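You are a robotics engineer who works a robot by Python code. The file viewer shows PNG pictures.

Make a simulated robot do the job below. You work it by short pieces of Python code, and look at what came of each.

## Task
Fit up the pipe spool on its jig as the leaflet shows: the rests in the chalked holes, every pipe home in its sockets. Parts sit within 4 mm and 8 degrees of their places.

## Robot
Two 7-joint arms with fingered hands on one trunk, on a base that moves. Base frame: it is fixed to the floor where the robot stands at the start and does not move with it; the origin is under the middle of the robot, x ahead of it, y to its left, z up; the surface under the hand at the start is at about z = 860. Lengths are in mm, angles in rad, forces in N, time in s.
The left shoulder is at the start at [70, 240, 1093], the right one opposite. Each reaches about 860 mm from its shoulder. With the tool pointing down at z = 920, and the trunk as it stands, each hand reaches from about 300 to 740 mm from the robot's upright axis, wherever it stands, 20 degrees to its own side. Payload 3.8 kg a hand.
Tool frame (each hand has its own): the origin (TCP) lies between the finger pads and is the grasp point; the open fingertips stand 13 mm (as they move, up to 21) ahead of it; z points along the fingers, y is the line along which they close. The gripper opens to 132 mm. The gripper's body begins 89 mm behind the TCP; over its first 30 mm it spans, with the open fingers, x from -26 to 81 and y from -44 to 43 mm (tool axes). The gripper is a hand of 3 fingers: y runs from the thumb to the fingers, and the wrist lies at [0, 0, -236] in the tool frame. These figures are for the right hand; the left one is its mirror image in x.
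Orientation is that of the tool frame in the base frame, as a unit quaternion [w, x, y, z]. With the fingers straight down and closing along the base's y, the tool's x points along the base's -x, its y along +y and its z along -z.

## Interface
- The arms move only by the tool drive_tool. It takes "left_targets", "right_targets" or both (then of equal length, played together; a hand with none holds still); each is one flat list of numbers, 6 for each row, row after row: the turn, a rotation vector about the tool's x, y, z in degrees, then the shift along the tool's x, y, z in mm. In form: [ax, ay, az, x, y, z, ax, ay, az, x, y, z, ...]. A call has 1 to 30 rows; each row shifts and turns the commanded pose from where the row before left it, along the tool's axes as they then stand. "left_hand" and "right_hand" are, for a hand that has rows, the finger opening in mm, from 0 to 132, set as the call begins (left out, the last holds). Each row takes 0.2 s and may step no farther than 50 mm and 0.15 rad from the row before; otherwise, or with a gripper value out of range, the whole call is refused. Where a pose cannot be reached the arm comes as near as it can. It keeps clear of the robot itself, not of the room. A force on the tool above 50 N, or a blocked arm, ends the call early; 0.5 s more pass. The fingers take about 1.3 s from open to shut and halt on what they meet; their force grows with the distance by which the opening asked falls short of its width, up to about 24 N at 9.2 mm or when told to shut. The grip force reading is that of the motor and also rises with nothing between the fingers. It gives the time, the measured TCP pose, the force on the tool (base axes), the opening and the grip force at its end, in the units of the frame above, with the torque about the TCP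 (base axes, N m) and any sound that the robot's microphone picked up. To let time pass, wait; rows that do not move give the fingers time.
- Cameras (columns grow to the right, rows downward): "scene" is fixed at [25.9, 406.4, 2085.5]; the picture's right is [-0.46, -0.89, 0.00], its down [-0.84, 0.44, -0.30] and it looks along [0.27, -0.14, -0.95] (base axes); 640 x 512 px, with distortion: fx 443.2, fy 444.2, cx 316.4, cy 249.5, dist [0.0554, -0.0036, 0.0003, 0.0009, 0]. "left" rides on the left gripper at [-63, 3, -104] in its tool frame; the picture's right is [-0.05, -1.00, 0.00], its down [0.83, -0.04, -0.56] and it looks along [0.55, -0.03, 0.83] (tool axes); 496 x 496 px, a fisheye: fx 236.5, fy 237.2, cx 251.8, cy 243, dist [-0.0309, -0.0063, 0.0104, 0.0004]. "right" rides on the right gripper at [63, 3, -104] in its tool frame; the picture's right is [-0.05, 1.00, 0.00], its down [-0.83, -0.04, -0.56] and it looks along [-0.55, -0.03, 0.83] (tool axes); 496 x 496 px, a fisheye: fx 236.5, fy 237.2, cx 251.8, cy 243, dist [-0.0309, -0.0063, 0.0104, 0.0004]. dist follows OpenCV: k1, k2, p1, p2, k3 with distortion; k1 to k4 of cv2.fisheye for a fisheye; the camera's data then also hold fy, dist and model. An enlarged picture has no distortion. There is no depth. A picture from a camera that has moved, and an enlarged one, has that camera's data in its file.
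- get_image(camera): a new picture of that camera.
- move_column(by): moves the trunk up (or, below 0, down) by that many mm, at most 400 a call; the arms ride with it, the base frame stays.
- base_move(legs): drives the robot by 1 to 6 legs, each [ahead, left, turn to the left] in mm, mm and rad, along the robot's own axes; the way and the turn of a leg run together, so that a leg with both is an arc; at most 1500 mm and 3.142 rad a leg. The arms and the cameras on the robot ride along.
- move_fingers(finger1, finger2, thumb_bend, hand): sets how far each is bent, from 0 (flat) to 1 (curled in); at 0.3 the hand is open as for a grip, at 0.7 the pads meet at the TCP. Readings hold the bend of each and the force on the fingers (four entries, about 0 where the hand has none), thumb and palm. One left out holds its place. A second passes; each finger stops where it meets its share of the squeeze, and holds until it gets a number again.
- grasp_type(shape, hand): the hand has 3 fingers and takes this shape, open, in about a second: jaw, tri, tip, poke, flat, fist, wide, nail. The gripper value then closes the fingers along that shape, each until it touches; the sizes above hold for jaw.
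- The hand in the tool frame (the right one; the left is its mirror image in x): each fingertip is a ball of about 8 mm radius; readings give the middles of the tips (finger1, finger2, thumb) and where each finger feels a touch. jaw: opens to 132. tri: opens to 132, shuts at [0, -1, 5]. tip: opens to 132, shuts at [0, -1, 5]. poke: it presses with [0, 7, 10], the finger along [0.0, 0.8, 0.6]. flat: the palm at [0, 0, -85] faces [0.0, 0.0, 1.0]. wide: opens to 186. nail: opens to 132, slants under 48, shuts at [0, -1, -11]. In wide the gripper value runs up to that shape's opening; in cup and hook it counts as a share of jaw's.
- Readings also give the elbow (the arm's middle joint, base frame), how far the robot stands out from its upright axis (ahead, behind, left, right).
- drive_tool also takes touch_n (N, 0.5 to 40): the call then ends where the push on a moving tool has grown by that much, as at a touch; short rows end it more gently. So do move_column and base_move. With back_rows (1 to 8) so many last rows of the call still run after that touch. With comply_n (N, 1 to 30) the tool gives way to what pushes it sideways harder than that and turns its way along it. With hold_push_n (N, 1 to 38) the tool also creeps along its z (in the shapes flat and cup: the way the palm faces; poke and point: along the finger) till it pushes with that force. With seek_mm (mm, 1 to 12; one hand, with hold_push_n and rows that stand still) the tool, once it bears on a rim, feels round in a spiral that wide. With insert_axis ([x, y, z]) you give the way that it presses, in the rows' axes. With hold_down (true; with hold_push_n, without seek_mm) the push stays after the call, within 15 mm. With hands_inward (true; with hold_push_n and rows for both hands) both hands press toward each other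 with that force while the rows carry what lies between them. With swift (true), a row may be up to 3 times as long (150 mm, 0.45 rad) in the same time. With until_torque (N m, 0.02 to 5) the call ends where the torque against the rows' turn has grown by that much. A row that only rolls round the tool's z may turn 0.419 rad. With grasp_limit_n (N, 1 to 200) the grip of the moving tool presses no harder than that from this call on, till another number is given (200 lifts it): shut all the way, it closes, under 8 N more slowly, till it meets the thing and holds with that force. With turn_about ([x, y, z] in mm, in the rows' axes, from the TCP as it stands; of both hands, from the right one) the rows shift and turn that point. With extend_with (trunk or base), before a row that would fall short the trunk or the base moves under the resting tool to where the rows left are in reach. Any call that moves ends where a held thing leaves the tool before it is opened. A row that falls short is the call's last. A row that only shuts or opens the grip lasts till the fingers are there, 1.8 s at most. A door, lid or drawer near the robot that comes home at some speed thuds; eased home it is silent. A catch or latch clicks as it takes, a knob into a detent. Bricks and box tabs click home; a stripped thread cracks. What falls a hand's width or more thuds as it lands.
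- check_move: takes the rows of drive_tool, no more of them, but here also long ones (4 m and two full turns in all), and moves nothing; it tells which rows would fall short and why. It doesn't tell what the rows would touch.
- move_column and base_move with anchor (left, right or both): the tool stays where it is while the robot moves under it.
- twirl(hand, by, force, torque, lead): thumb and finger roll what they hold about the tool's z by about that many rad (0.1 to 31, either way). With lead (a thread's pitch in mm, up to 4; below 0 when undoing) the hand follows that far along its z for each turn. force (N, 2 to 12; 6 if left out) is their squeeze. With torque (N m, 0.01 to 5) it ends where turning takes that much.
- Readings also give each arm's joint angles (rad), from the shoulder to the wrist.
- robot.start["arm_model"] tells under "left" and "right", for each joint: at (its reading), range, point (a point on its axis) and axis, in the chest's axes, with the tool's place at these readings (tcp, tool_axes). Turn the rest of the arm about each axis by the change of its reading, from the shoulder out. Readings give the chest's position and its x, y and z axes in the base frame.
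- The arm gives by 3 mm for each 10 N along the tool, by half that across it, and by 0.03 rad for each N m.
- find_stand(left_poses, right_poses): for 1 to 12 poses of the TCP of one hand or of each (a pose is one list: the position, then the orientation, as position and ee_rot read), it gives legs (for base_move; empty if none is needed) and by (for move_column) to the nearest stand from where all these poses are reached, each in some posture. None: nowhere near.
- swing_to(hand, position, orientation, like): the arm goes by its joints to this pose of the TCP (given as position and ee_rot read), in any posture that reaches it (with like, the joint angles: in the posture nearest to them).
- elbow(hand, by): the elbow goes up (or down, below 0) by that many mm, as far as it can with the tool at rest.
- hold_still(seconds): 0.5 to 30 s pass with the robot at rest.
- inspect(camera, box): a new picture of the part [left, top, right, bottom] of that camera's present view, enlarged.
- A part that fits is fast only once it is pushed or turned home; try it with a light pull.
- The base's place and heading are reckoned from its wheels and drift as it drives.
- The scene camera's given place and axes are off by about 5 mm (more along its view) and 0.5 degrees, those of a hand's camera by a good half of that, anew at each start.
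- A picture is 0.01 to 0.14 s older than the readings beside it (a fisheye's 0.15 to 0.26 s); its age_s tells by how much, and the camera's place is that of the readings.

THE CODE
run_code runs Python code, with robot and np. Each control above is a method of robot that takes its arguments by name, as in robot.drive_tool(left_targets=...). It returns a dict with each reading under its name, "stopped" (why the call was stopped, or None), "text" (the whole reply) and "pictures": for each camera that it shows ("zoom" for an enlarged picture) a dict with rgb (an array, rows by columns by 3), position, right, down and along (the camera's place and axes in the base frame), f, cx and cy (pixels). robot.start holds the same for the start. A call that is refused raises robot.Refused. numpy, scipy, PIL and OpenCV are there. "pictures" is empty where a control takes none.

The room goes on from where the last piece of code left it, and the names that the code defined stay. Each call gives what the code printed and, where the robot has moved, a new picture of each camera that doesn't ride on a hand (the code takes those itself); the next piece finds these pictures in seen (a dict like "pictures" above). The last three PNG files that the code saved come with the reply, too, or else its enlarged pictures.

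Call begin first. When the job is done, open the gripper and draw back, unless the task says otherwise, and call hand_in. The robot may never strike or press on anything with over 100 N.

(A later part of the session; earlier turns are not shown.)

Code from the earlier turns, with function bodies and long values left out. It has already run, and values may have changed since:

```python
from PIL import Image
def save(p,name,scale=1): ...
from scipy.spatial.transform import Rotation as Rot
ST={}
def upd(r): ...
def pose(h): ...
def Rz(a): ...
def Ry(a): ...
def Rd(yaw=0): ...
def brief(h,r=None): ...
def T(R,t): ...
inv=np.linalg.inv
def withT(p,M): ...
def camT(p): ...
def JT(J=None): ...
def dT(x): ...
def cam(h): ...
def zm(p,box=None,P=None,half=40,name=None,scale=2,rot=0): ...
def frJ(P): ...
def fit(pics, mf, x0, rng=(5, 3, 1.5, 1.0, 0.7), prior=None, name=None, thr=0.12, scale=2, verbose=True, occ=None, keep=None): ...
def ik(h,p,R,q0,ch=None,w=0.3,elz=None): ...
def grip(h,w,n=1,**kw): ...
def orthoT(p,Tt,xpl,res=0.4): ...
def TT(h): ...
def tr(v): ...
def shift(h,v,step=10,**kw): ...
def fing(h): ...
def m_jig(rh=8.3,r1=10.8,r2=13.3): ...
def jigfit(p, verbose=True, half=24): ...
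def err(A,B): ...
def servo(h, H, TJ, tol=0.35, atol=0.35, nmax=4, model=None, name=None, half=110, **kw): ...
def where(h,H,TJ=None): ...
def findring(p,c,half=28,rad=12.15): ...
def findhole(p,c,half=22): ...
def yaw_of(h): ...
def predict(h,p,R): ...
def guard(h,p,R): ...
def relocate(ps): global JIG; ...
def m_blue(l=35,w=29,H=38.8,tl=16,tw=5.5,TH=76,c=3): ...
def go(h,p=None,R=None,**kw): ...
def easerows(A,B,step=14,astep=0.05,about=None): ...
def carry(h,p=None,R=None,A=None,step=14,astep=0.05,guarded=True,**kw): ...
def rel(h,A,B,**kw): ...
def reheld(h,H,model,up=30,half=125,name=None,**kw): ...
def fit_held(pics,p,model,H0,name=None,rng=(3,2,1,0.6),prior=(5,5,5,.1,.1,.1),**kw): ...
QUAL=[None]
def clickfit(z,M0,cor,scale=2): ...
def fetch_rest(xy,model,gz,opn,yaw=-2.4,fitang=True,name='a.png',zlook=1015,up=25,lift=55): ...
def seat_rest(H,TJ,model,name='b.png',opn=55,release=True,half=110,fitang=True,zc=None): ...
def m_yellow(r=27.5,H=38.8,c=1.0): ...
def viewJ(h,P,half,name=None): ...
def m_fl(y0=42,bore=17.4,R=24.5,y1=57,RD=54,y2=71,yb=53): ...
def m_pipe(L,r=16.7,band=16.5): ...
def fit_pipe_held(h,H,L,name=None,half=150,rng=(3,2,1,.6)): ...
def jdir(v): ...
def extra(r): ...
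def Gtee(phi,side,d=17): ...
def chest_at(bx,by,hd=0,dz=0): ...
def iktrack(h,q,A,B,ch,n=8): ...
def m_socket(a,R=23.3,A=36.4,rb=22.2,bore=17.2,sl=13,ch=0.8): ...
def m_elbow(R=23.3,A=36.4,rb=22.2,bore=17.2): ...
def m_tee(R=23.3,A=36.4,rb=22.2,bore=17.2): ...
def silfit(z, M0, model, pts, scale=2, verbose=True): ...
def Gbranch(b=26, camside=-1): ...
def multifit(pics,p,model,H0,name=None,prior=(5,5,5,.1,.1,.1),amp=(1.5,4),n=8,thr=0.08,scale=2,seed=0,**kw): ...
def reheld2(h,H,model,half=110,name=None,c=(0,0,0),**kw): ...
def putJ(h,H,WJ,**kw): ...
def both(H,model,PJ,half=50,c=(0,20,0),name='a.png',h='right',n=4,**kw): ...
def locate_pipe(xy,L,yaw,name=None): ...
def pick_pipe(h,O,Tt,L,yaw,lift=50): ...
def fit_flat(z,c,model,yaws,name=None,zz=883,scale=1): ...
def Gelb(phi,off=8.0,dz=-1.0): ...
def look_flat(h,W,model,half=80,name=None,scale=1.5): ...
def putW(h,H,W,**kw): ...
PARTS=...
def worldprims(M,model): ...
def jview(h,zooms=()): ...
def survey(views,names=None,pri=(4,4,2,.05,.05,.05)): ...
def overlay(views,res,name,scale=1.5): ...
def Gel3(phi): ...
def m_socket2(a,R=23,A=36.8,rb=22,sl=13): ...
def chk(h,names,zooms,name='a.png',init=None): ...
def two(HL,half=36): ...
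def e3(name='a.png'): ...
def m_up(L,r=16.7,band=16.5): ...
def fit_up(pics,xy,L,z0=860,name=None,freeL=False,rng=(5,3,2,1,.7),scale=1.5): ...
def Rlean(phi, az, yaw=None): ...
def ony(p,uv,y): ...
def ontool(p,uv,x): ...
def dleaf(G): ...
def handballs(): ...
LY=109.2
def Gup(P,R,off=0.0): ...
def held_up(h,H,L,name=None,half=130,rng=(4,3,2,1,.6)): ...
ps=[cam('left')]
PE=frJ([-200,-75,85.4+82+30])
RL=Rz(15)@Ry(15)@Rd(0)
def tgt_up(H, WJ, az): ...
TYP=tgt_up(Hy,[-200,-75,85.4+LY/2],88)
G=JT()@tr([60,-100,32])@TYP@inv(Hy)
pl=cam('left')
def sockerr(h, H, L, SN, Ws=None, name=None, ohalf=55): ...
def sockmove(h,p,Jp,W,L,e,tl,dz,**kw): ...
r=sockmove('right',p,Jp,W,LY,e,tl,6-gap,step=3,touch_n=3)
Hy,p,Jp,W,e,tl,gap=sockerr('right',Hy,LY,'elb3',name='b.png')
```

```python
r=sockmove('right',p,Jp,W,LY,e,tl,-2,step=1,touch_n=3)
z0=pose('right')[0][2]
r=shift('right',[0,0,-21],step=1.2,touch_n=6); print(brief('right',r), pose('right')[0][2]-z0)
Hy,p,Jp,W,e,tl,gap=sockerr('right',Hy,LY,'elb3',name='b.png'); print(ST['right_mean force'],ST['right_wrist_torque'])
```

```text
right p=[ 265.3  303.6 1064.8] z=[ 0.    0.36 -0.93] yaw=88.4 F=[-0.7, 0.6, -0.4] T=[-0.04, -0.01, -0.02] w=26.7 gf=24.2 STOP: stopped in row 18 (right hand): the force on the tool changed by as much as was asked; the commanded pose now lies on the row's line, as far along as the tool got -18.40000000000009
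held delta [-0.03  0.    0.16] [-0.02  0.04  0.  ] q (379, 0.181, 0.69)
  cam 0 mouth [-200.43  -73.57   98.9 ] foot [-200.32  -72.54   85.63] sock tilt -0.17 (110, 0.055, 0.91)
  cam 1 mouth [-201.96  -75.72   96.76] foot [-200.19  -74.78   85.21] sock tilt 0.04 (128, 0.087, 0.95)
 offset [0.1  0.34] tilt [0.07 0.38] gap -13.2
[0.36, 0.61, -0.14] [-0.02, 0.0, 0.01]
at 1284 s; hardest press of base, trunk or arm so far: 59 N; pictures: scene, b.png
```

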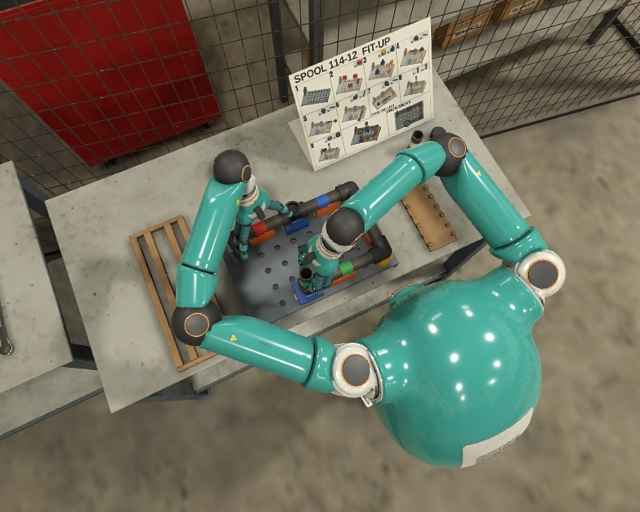

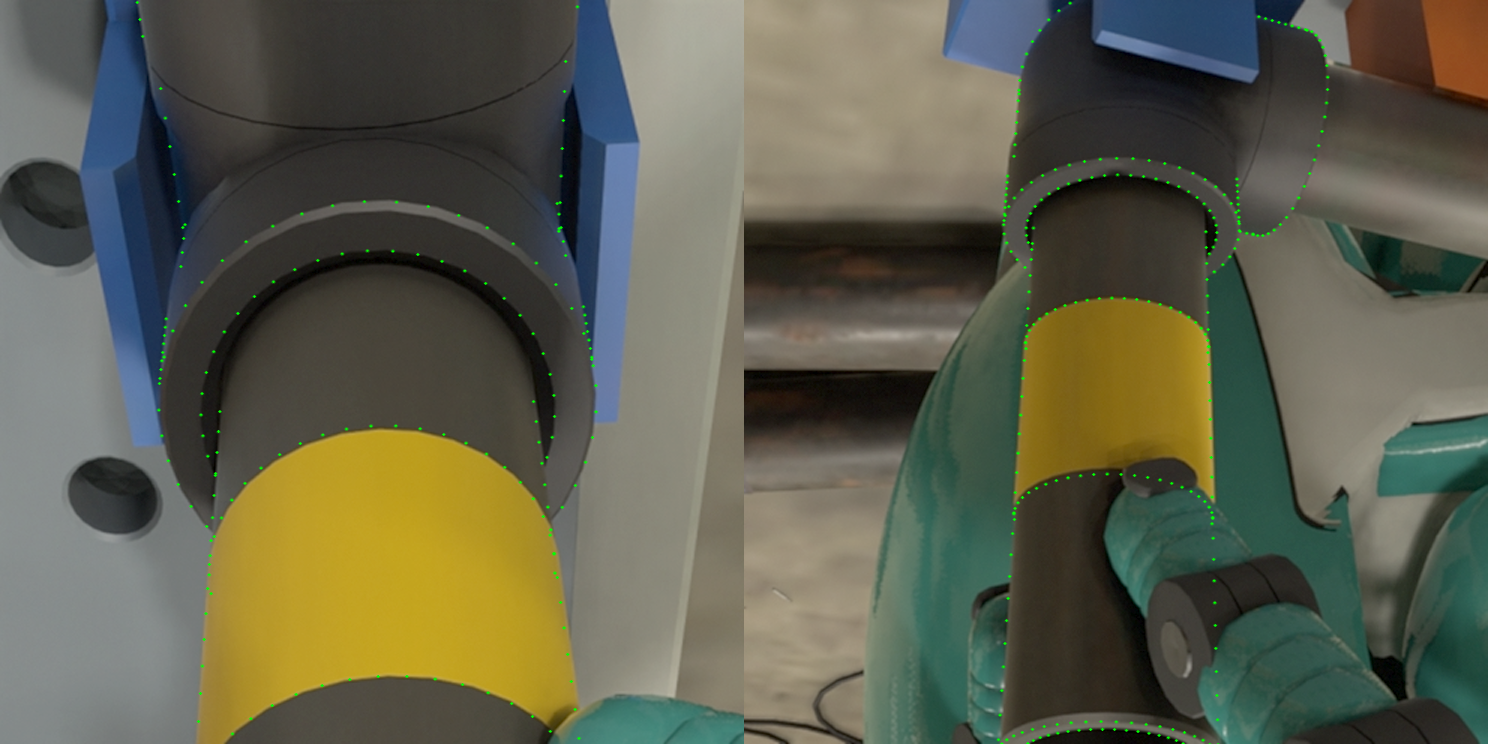

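```python
for w in (24,30,36,60): grip('right',w,2)
r=shift('right',jdir([0,-50,10]),step=6,touch_n=3); print(brief('right',r))
PARTS['yel']=(tr([-200,-75,85.4+LY/2]),m_up(LY))
vr=jview('right',[([-200,-75,130],85)]); vl=jview('left',[([-200,-75,130],70)])
res=survey([vr[1],vl[1]],['yel','elb3'],pri=(3,3,1,.04,.04,.04)); overlay([vr[1],vl[1]],res,'a.png')
print('top',(res['yel']@[0,0,LY/2,1]))
```

```text
right p=[ 264.6  250.9 1073.4] z=[ 0.01  0.36 -0.93] yaw=88.2 F=[-0.9, 1.5, 0.3] T=[-0.02, 0.02, 0.05] w=59.4 gf=0.1
jig n 7 res 0.07 d at tcp [ 0.75 -0.56  0.47]
jig n 12 res 0.06 d at tcp [-0.72 -0.89 -1.09]
yel [-0.15  1.77  0.71] [ 0.46  0.24 -0.18] (295, 0.184, 0.7)
elb3 [-0.72 -0.46  0.31] [-1.33  0.79  0.7 ] (291, 0.197, 0.64)
top [-199.92  -73.67  195.3     1.  ]
at 1291 s; hardest press of base, trunk or arm so far: 59 N; pictures: scene, a.png
```

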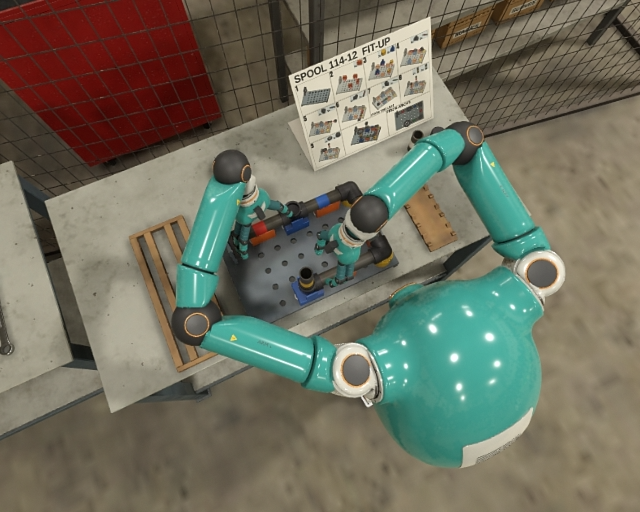

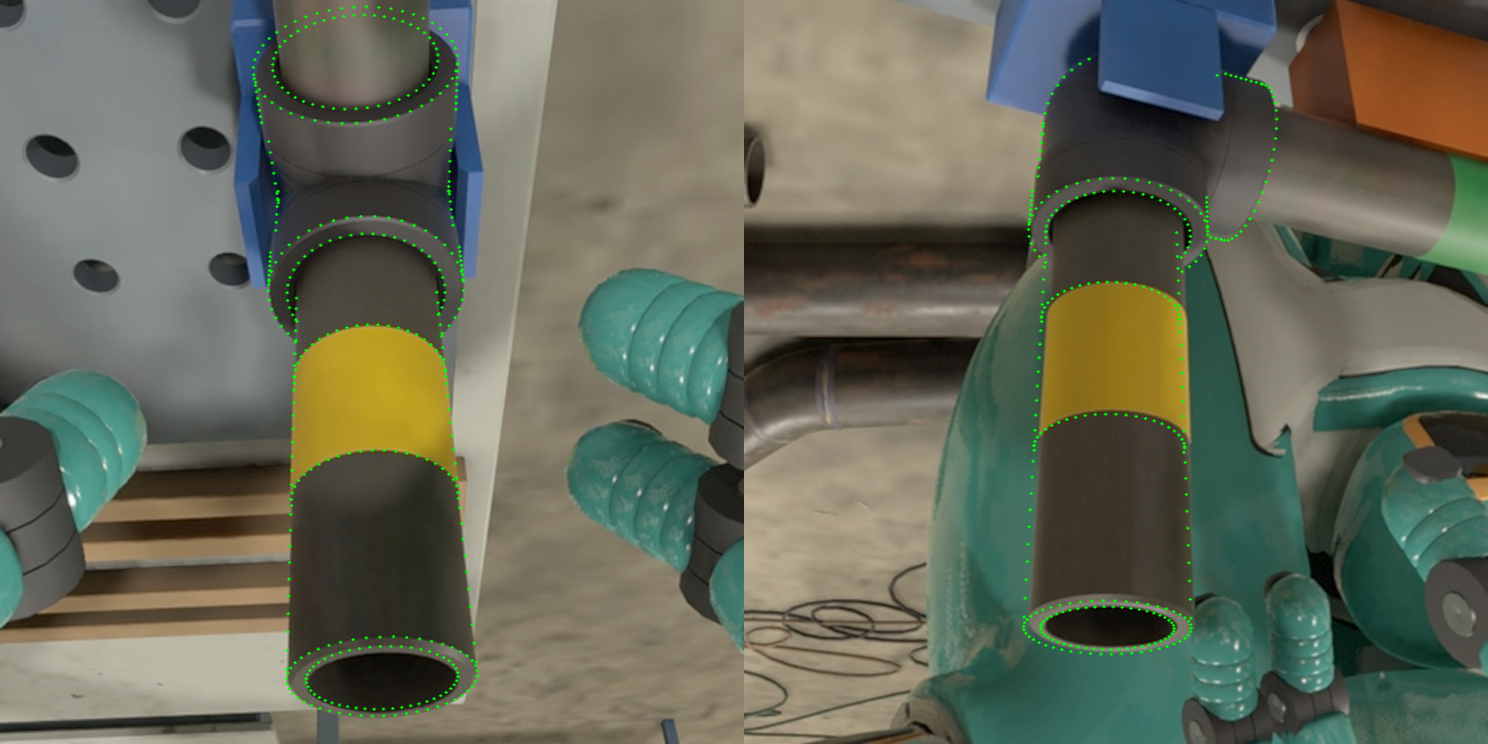

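```python
r=go('right',[330,130,1100],Rd(60),step=20); print(brief('right',r),ST['right_joint angles'],ST['right_elbow'])
r=go('right',[420,-120,1090],Rd(10),step=25); print(brief('right',r),ST['right_joint angles'],ST['right_elbow'])
r=go('left',[405,345,1100],Rd(40),step=20)
r=upd(robot.base_move(legs=[[5,100,0]])); print(r['stopped'],ST['robot x, y, heading'],pose('right')[0],pose('left')[0])
ps=[cam('left'),cam('right')]
r=go('left',[455,392,1090],Rd(88),step=20); ps.append(cam('left')); print(ST['left_joint angles'],ST['left_elbow'])
relocate(ps)
r=go('right',[515,-195,1000],Rd(-2),hand=52,step=20); print(brief('right',r),ST['right_joint angles'],ST['right_elbow'])
LW=78.3
p=cam('right'); z=zm(p,P=[523,-195,905],half=80); xw_=fit_up([z,p],[523,-196],LW,freeL=True,name='a.png',rng=(10,6,4,2,1,.7))
```

```text
right p=[ 329.2  131.9 1103. ] z=[ 0. -0. -1.] yaw=60.3 F=[0.0, 0.1, -0.4] T=[-0.01, -0.03, -0.02] w=59.4 gf=0.0 [2.379, 0.663, -1.143, 1.677, 2.053, -1.787, -0.981] [324.7, -154.8, 1263.7]
right p=[ 420.2 -121.5 1088.9] z=[ 0.  0. -1.] yaw=9.9 F=[-1.2, -0.4, 0.3] T=[0.0, 0.01, 0.01] w=59.4 gf=0.1 [2.169, 1.306, -1.21, 1.775, 1.981, -1.834, -0.712] [249.5, -352.4, 1238.0]
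None [-42.0, 189.6, 0.002] [ 423.6  -20.3 1089.4] [ 409.3  445.6 1100.5]
[2.328, 1.234, -1.419, 1.635, -1.127, 1.77, 0.916] [269.1, 612.6, 1254.0]
yaws [-2.25 -2.07 -2.33] sd [0.64 0.77 0.56] JIG [467.87 372.46 892.36  -2.22  50.  ]
right p=[ 514.2 -195.4  999.1] z=[-0.  0. -1.] yaw=-2.2 F=[-0.5, -0.7, -0.1] T=[0.0, 0.01, -0.01] w=52.1 gf=0.1 [1.953, 1.433, -1.292, 1.386, 1.78, -1.723, -1.117] [235.0, -289.4, 1184.8]
fit [525.69, -189.75, 858.82, 78.74] n [219, 214] med 0.237 in 0.63
at 1305 s; hardest press of base, trunk or arm so far: 59 N; pictures: scene, a.png
```

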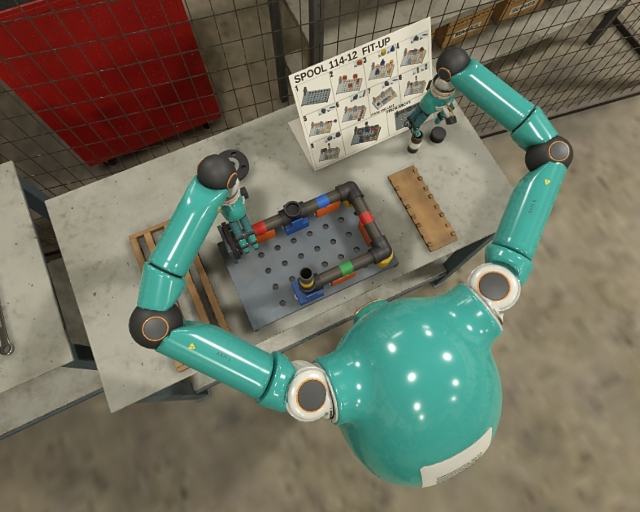

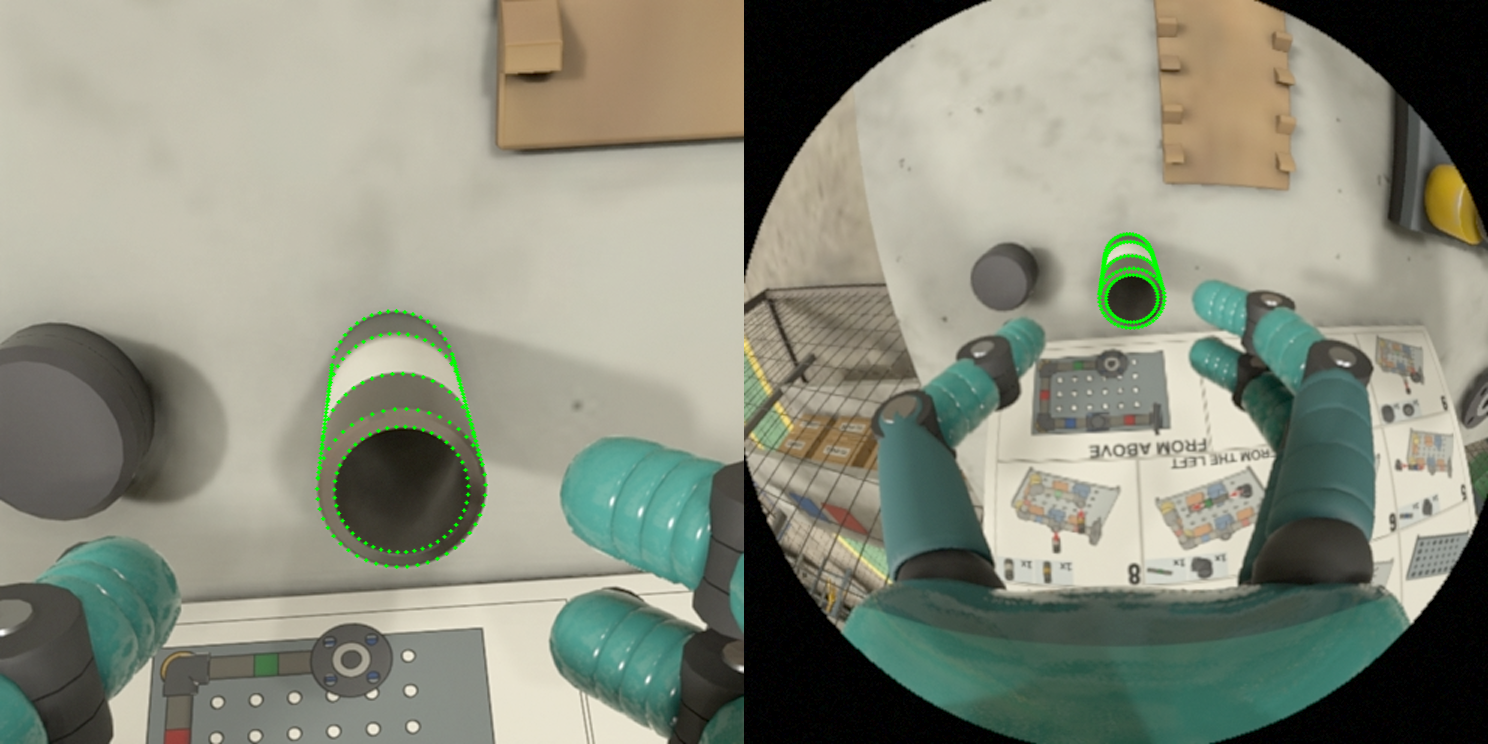

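```python
LW=78.6; RW=Rd(-2.2)
G=Gup([xw_[0],xw_[1],860+58],RW,0.0)
r=rel('right',p['Tt'],tr([0,0,38])@G,step=10,touch_n=3)
p=cam('right'); z=zm(p,P=[525,-190,905],half=100); xw_=fit_up([z,p],xw_[:2],LW,freeL=True,rng=(3,2,1,.7))
zc=zm(p,P=[526,-281,872],half=45,name='b.png',scale=1.5)
G=Gup([xw_[0],xw_[1],xw_[2]+58],RW,0.0)
r=rel('right',p['Tt'],G,step=4,touch_n=2); print(brief('right',r))
p=cam('right'); z=zm(p,P=[525,-190,910],half=120); xw_=fit_up([z,p],xw_[:2],LW,rng=(3,2,1,.7)); d=inv(p['Tt'])@[xw_[0],xw_[1],xw_[2]+58,1]; print(d)
if np.hypot(d[0],d[1])>0.8:
    r=rel('right',p['Tt'],Gup([xw_[0],xw_[1],xw_[2]+58],RW,0.0),step=1)
    p=cam('right'); z=zm(p,P=[525,-190,910],half=120); xw_=fit_up([z,p],xw_[:2],LW,rng=(3,2,1,.7)); d=inv(p['Tt'])@[xw_[0],xw_[1],xw_[2]+58,1]; print(d)
Hw=inv(p['Tt'])@tr([xw_[0],xw_[1],xw_[2]+LW/2])
grip('right',37,2); grip('right',0,2); print(fing('right'),ST['right_mean force'])
r=carry('right',pose('right')[0]+[0,0,25],step=4); print(brief('right',r))
Hw,p=held_up('right',Hw,LW,'a.png'); print(ST['right_mean force'])
```

```text
fit [526.13, -189.86, 859.56, 78.39] n [222, 211] med 0.213 in 0.66
right p=[ 524.8 -190.6  920.6] z=[-0. -0. -1.] yaw=-2.3 F=[-0.1, 0.3, 1.1] T=[-0.02, 0.02, -0.03] w=52.1 gf=0.0
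fit [525.11, -189.47, 860.97, 78.6] n [221, 211] med 0.206 in 0.65
[0.17 0.5  2.37 1.  ]
w=26.9 gf=16.5 ff=[5.4, 5.3, 0.0, 0.0, 10.8, 0.1] tips=[[11.5, 20.2, 4.5], [-11.8, 18.7, 5.0], [0.5, -23.3, 4.3]] [0.12, -0.08, 0.21]
right p=[ 525.3 -189.8  946.4] z=[-0. -0. -1.] yaw=-2.1 F=[0.5, 0.3, -1.0] T=[0.03, 0.01, 0.02] w=25.9 gf=24.1
held delta [ 0.44 -0.35 -0.52] [-1.17 -0.47  0.  ] q (350, 0.211, 0.71)
 axis [-0.52  1.1 ] foot [ 526.42 -190.01  884.62]
[-0.33, 0.02, -1.82]
at 1316 s; hardest press of base, trunk or arm so far: 59 N; pictures: scene, b.png, a.png
```

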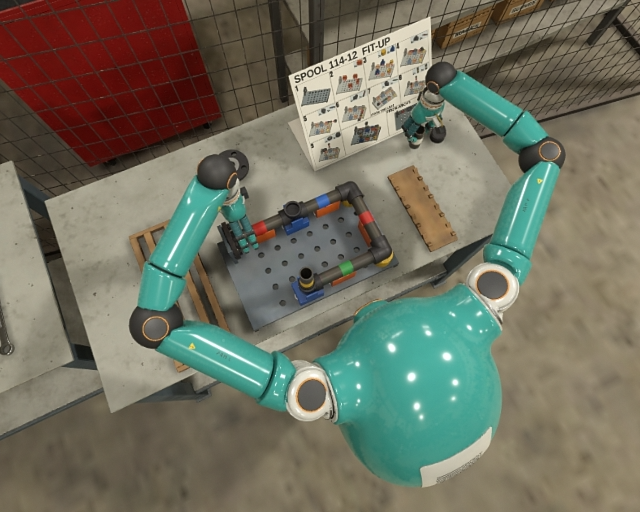

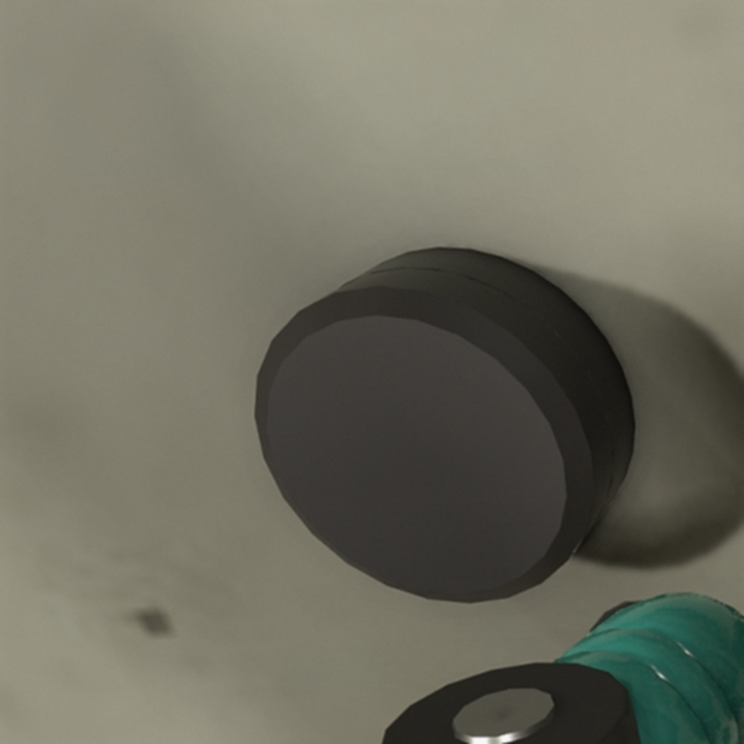

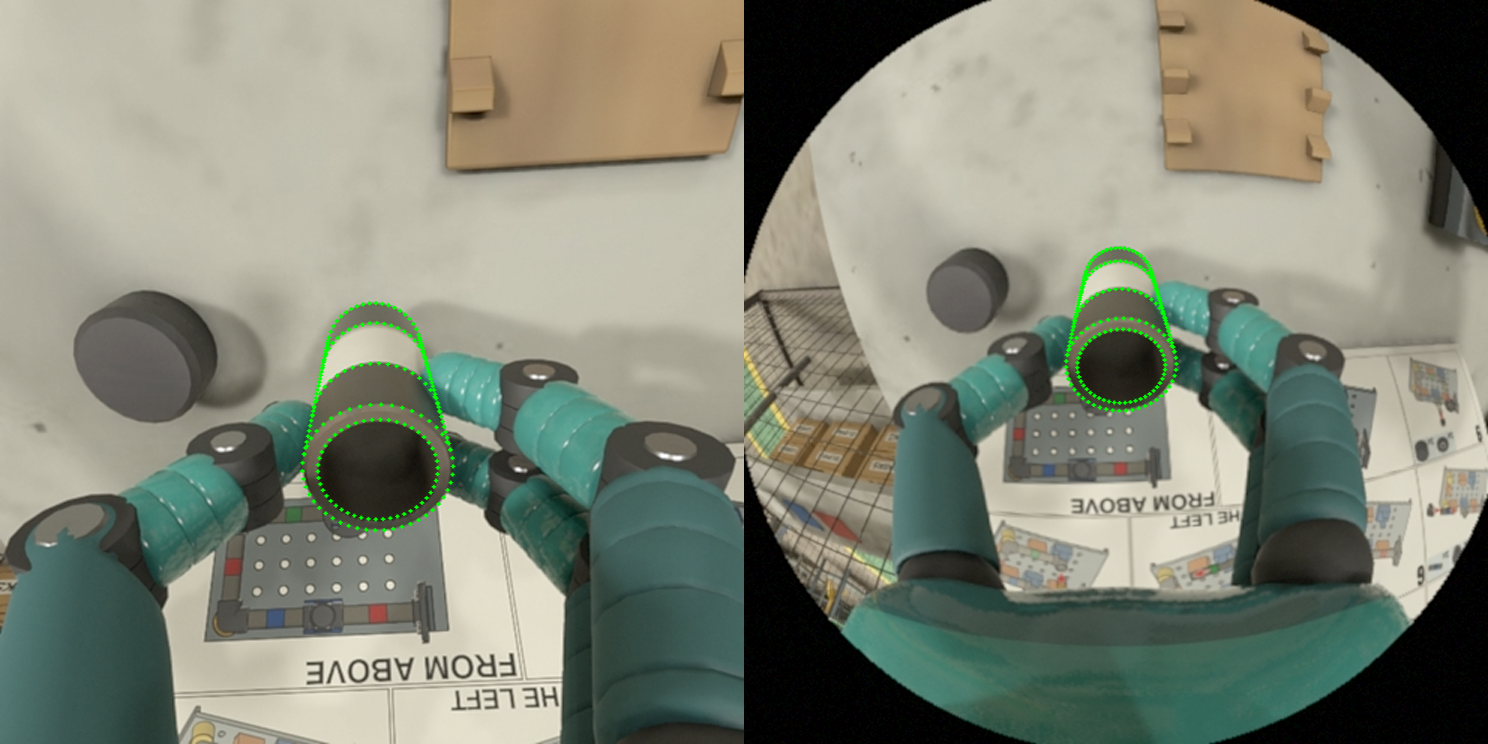

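```python
TWP=tgt_up(Hw,[0,-125,85.4+LW/2],-2.2)
r=carry('right',[480,-60,1070],step=12); print(brief('right',r),ST['right_joint angles'],ST['right_elbow'])
r=putJ('right',Hw,tr([0,0,30])@TWP,step=14); print(brief('right',r),ST['right_joint angles'],ST['right_elbow'])
Hw,p,Jp,W,e,tl,gap=sockerr('right',Hw,LW,'tee',name='a.png')
pl=cam('left'); save(pl,'l.png',1.5)
```

```text
right p=[ 478.2  -61.4 1068.3] z=[-0. -0. -1.] yaw=-2.1 F=[0.9, 0.0, -1.2] T=[0.02, -0.01, -0.02] w=25.6 gf=24.4 [2.108, 1.281, -1.213, 1.574, 1.871, -1.852, -0.709] [266.1, -248.3, 1215.8]
right p=[ 465.   249.6 1069.6] z=[-0.    0.01 -1.  ] yaw=-2.5 F=[0.5, 1.1, -1.3] T=[-0.02, -0.02, 0.0] w=25.5 gf=24.1 [2.3, 0.522, -1.264, 1.194, 1.876, -1.768, -0.3] [339.9, -16.1, 1234.8]
held delta [ 0.08 -0.02 -0.55] [ 0.48 -0.07 -0.  ] q (316, 0.172, 0.71)
  cam 0 mouth [   1.86 -124.48   97.59] foot [   2.44 -123.29  115.16] sock tilt -0.22 (176, 0.077, 0.9)
  cam 1 mouth [   1.24 -121.95  102.52] foot [   2.17 -124.34  116.92] sock tilt 1.41 (139, 0.135, 0.81)
 offset [0.6  1.18] tilt [-0.23 -0.31] gap 16.4
at 1327 s; hardest press of base, trunk or arm so far: 59 N; pictures: scene, a.png, l.png
```

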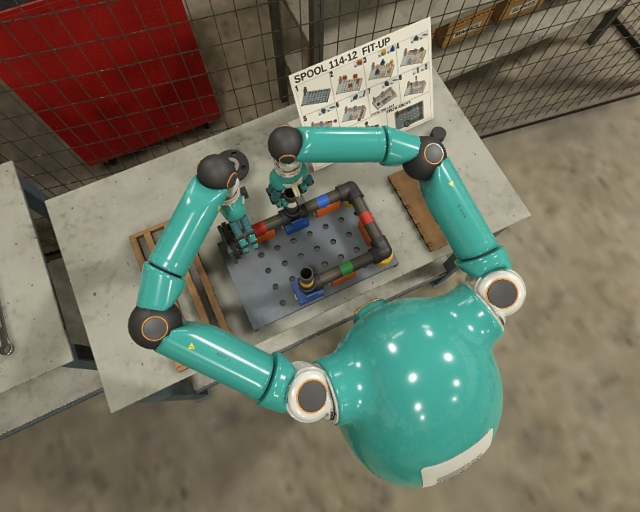

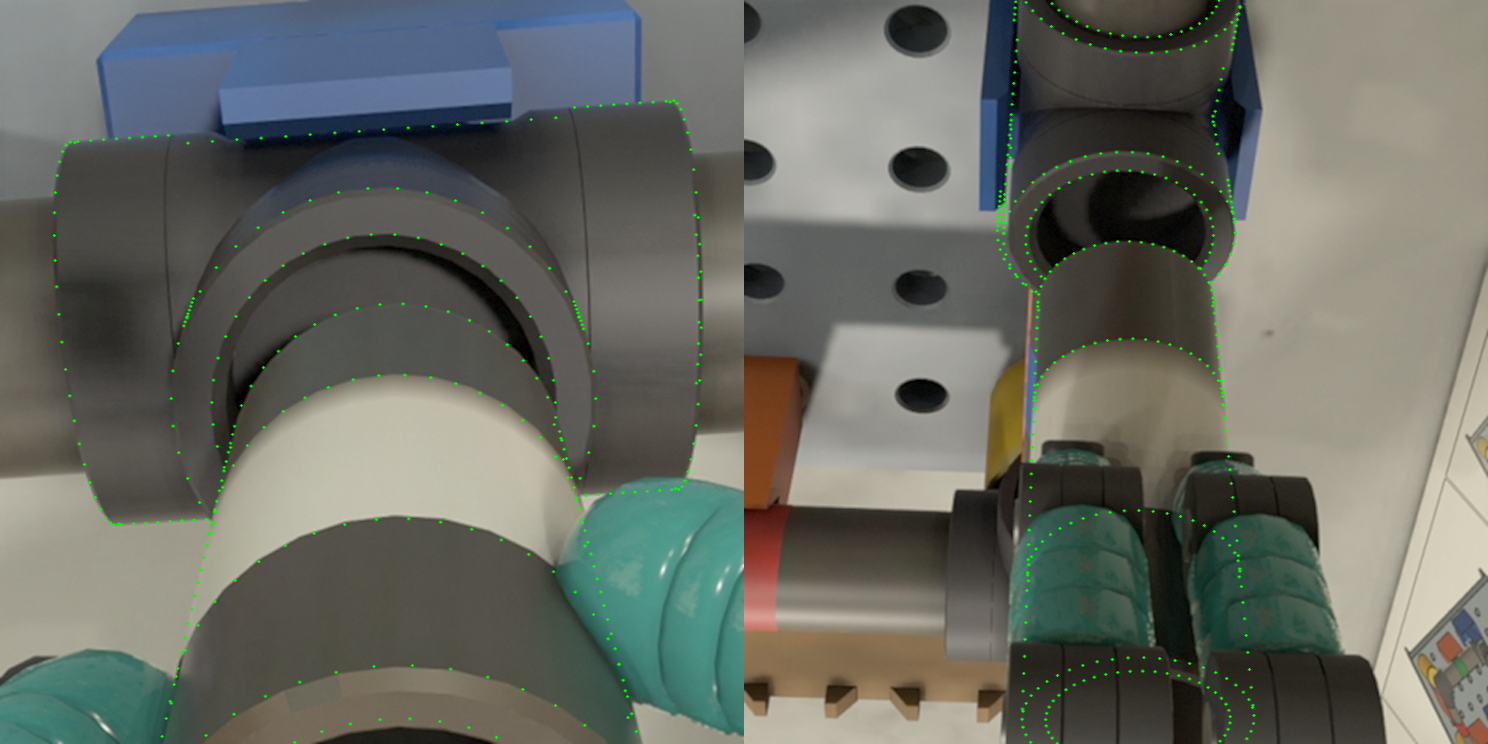

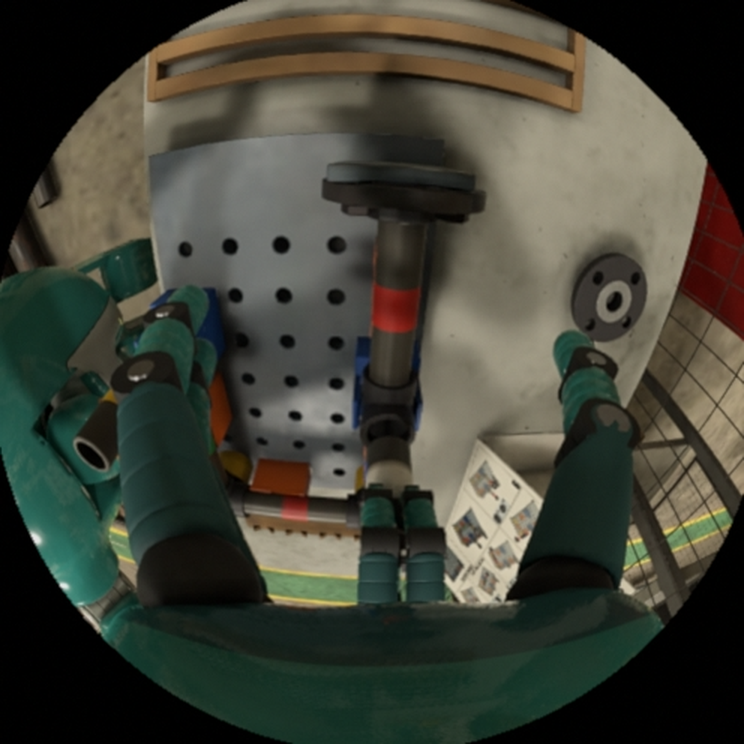

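```python
r=sockmove('right',p,Jp,W,LW,e,tl*0,5-gap,step=3,touch_n=3)
Hw,p,Jp,W,e,tl,gap=sockerr('right',Hw,LW,'tee',name='a.png',ohalf=45)
```

```text
held delta [-0.14  0.01  0.16] [ 0.01  0.16 -0.  ] q (320, 0.199, 0.69)
  cam 0 mouth [   1.91 -124.66   97.71] foot [   1.91 -125.72  104.62] sock tilt -0.5 (166, 0.056, 0.91)
  cam 1 mouth [   1.48 -124.24   99.96] foot [   1.18 -120.68  112.8 ] sock tilt 2.26 (99, 0.159, 0.74)
 offset [ 0.13 -1.07] tilt [-1.22 -0.42] gap 5.8
at 1329 s; hardest press of base, trunk or arm so far: 59 N; pictures: scene, a.png
```

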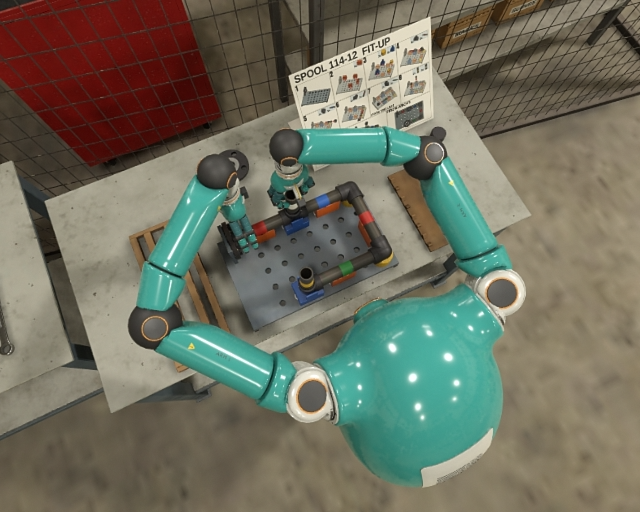

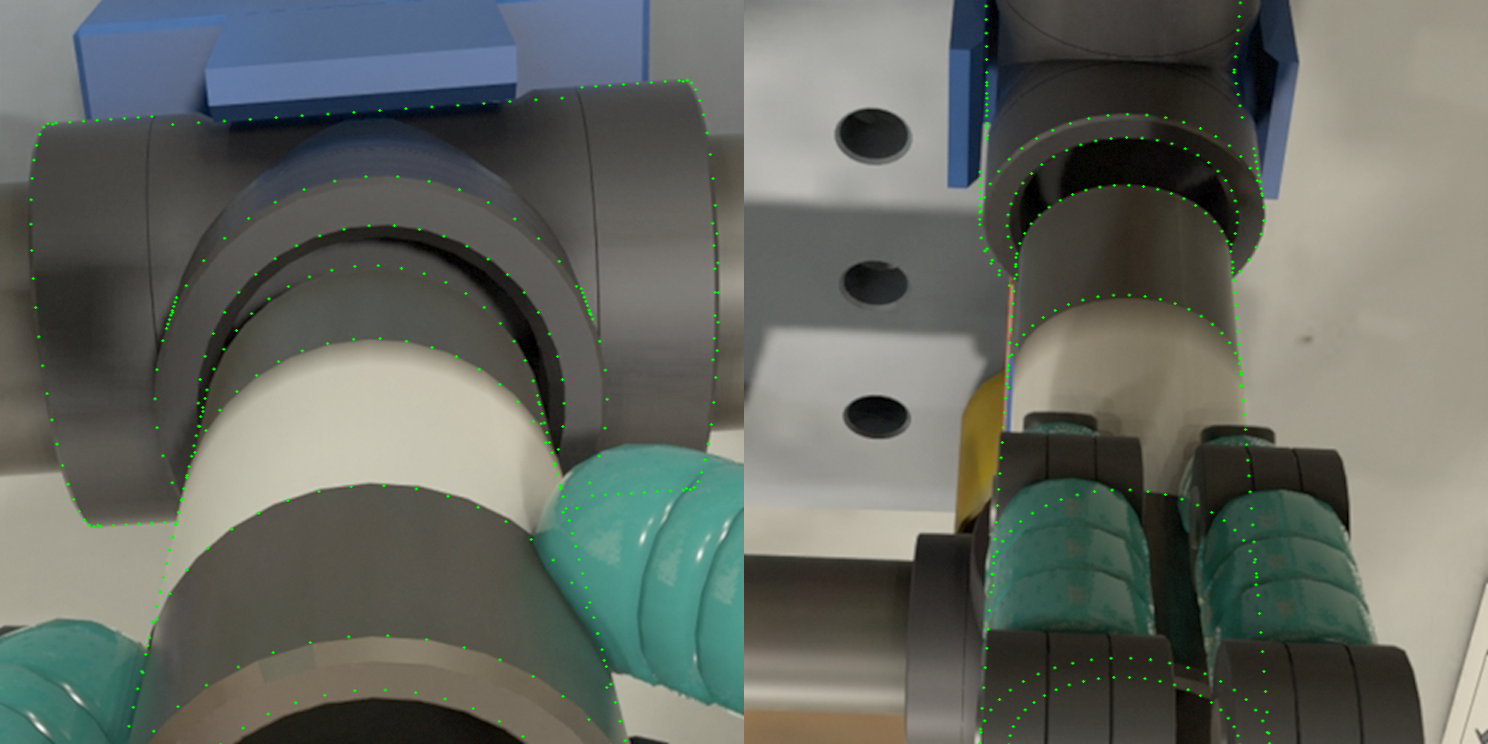

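```python
r=sockmove('right',p,Jp,W,LW,e*0.7,tl*0,-2,step=1,touch_n=3)
z0=pose('right')[0][2]
r=shift('right',[0,0,-21],step=1.2,touch_n=6); print(brief('right',r), pose('right')[0][2]-z0)
Hw,p,Jp,W,e,tl,gap=sockerr('right',Hw,LW,'tee',name='a.png',ohalf=55); print(ST['right_mean force'],ST['right_wrist_torque']); print(W.round(3))
```

```text
right p=[ 464.3  248.8 1039.6] z=[-0.    0.01 -1.  ] yaw=-2.6 F=[-0.2, -0.1, -0.5] T=[-0.01, 0.01, 0.04] w=26.3 gf=24.0 STOP: stopped in row 18 (right hand): the force on the tool changed by as much as was asked; the commanded pose now lies on the row's line, as far along as the tool got -16.600000000000136
held delta [-0.08 -0.38  0.56] [ 0.32 -0.06  0.  ] q (322, 0.203, 0.63)
  cam 0 mouth [   1.88 -124.72   97.74] foot [   1.94 -124.84   85.62] sock tilt -0.22 (129, 0.056, 0.92)
  cam 1 mouth [   1.81 -124.55   98.62] foot [   2.74 -123.23   91.15] sock tilt 1.81 (147, 0.207, 0.71)
 offset [ 1.07 -0.16] tilt [-2.45 -0.65] gap -13.2
[0.09, 0.35, 0.47] [-0.02, -0.01, 0.02]
[[   1.     -0.03   -0.      1.79]
 [   0.03    1.     -0.01 -125.34]
 [   0.      0.01    1.    124.91]
 [   0.      0.      0.      1.  ]]
at 1335 s; hardest press of base, trunk or arm so far: 59 N; pictures: scene, a.png
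```

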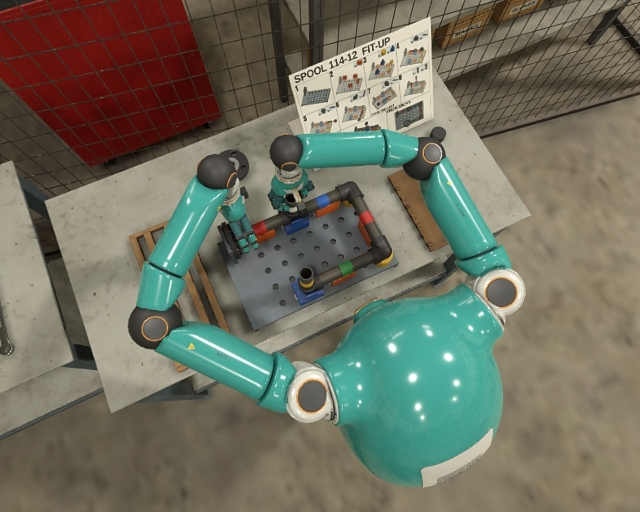

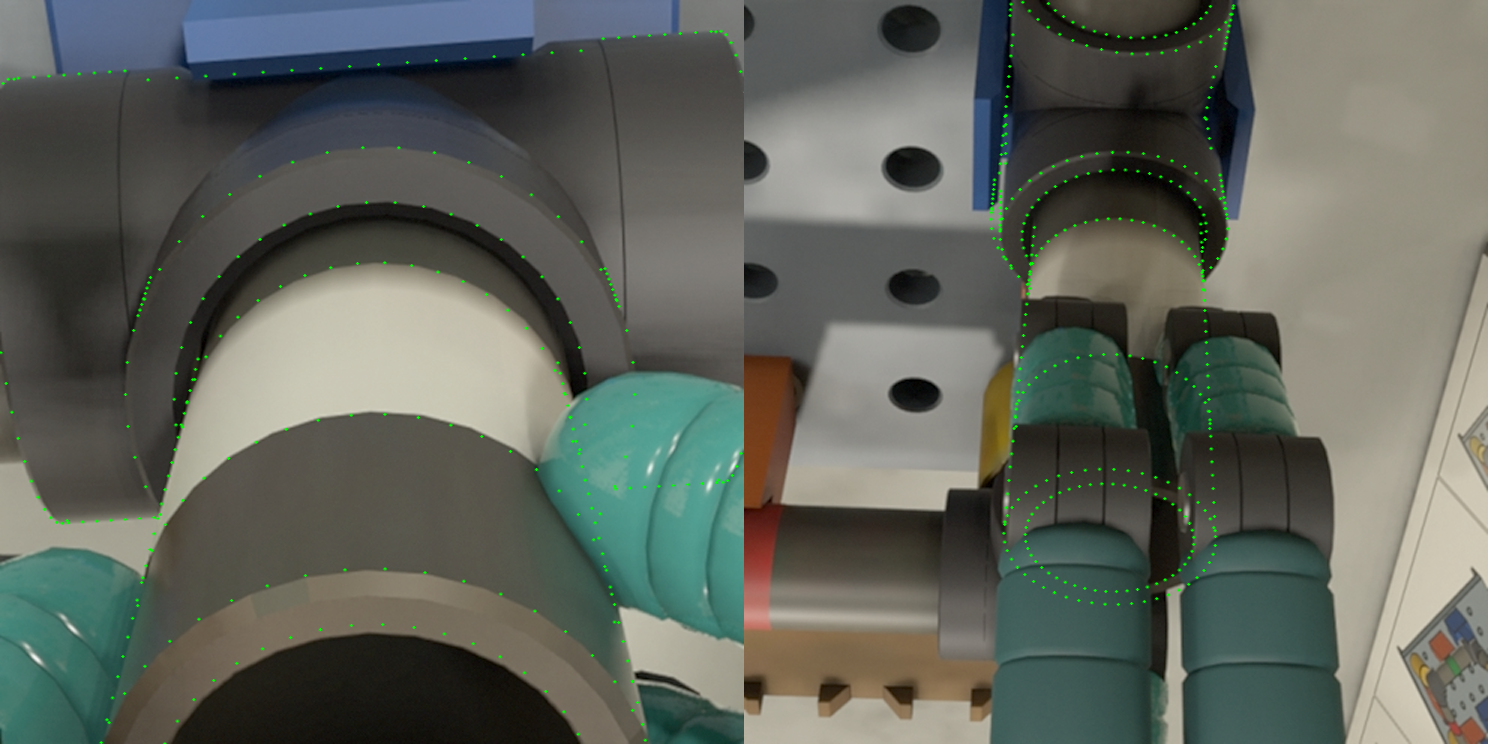

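```python
for w in (24,30,36,60): grip('right',w,2)
r=shift('right',[0,0,45],step=6,touch_n=3)
r=go('right',frJ([0,-215,215]),Rd(88),hand=110,step=15); print(brief('right',r),ST['right_joint angles'],ST['right_elbow'])
PARTS['wht']=(tr([0,-125,85.4+LW/2]),m_up(LW))
def upchk(names,c,name='a.png',hr=65,hl=55):
    vr=jview('right',[(c,hr)]); vl=jview('left',[(c,hl)])
    for v in (vr[1],vl[1]):
        rs=survey([v],names,pri=(3,3,1,.04,.04,.04))
    res=survey([vr[1],vl[1]],names,pri=(3,3,1,.04,.04,.04)); overlay([vr[1],vl[1]],res,name); return res
res=upchk(['wht','tee'],[0,-125,110]); print('top',(res['wht']@[0,0,LW/2,1]))
```

```text
right p=[ 459.7  157.5 1107.1] z=[-0.  0. -1.] yaw=88.4 F=[0.2, -0.1, 0.1] T=[0.0, 0.01, 0.03] w=109.9 gf=0.1 [2.314, 0.78, -1.251, 1.381, 1.948, -1.833, -1.932] [324.4, -97.9, 1254.5]
jig n 15 res 0.06 d at tcp [-0.32 -1.78  0.02]
jig n 16 res 0.09 d at tcp [0.5  1.1  0.66]
wht [0.27 0.41 1.76] [ 0.53 -0.11  0.  ] (201, 0.177, 0.83)
tee [0.26 0.66 1.49] [ 1.15 -0.12 -0.06] (191, 0.137, 0.74)
wht [1.73 0.88 1.9 ] [-1.04 -0.25  0.01] (197, 0.142, 0.79)
tee [ 1.65 -0.24 -0.49] [ 0.08  0.33 -0.8 ] (189, 0.155, 0.71)
wht [0.3  0.59 1.43] [ 0.4  -0.12  0.03] (331, 0.186, 0.71)
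tee [1.01 1.31 0.24] [ 1.   -1.18 -1.37] (331, 0.189, 0.66)
top [   0.21 -124.68  165.43    1.  ]
at 1345 s; hardest press of base, trunk or arm so far: 59 N; pictures: scene, a.png
```

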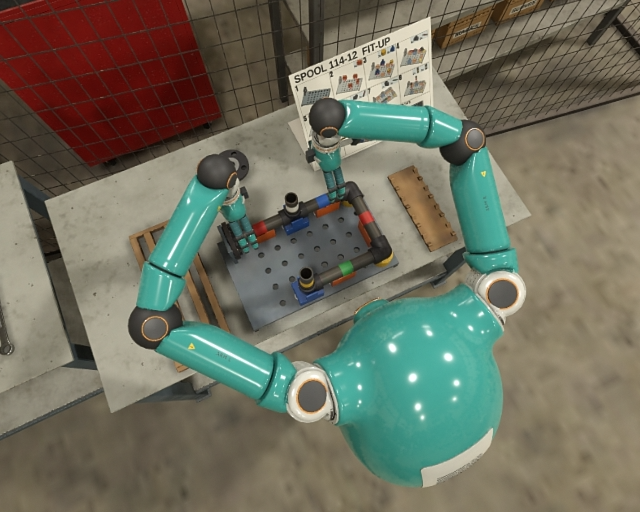

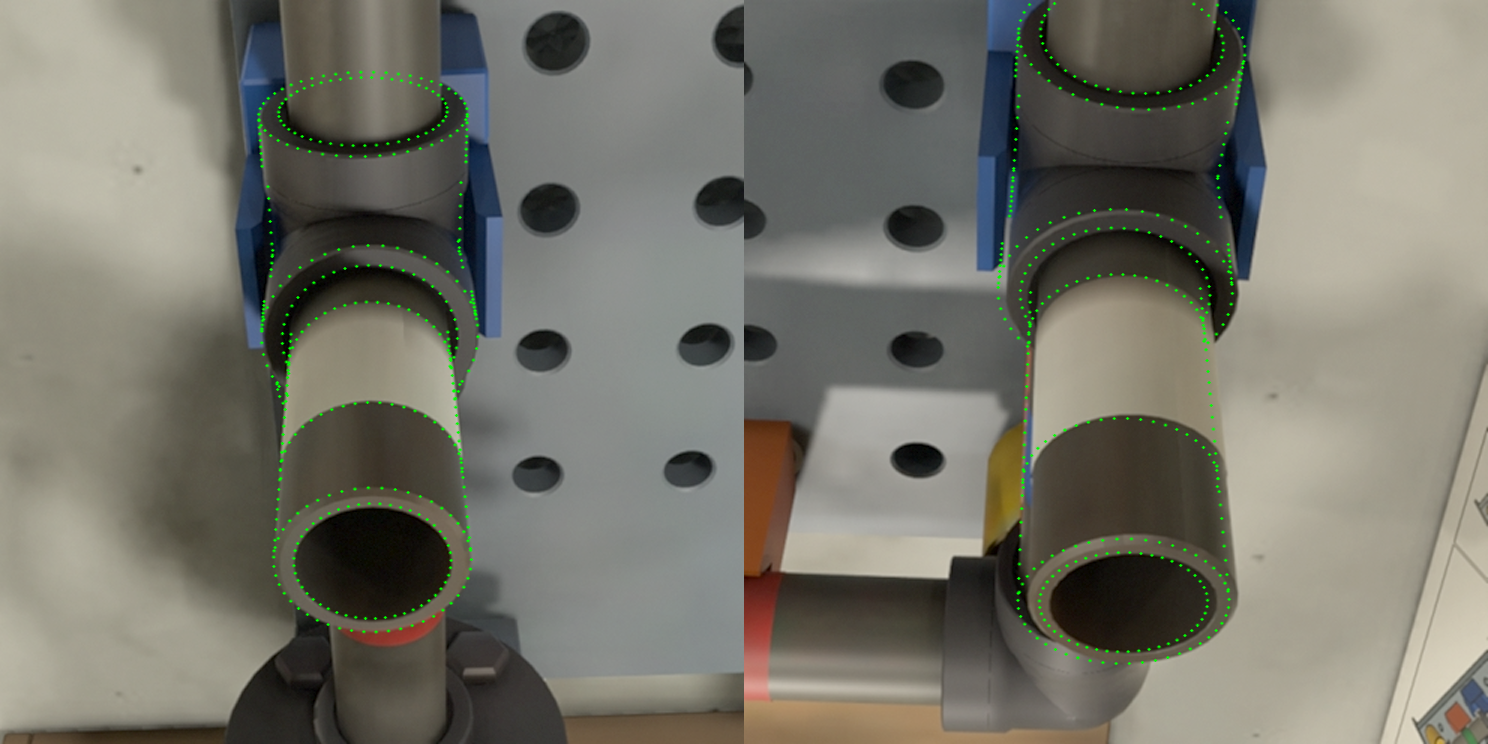

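```python
r=go('right',[450,0,1110],Rd(30),step=25)
r=go('right',[515,-281,960],Rd(-2.2),hand=66,step=25); print(brief('right',r),ST['right_joint angles'],ST['right_elbow'])
def m_cap(R=23,hs=19,ht=22.5,rt=19.7): return [('cyl',[0,0,0],[0,0,hs],R,{'n':12}),('circ',[0,0,ht],[0,0,1],rt)]
p=cam('right'); z=zm(p,P=[526,-281,872],half=55)
x=fit([z,zc],lambda x:(tr([x[0],x[1],x[2]]),m_cap(*x[3:])),[526,-281,860,23,19,22.5,19.7],rng=(5,3,2,1,.7),prior=[9,9,1,1,4,4,2],name='a.png',scale=1.5,thr=0.05); xc_=x
```

```text
right p=[ 514.5 -279.3  963.1] z=[ 0.01 -0.   -1.  ] yaw=-2.1 F=[-0.9, 0.2, 0.0] T=[0.02, 0.01, 0.0] w=66.0 gf=0.1 [1.904, 1.499, -1.436, 1.253, 1.794, -1.59, -1.354] [214.8, -303.8, 1185.5]
fit [527.08, -278.5, 860.6, 22.93, 22.13, 26.05, 20.18] n [134, 136] med 0.107 in 0.84
at 1351 s; hardest press of base, trunk or arm so far: 59 N; pictures: scene, a.png
```

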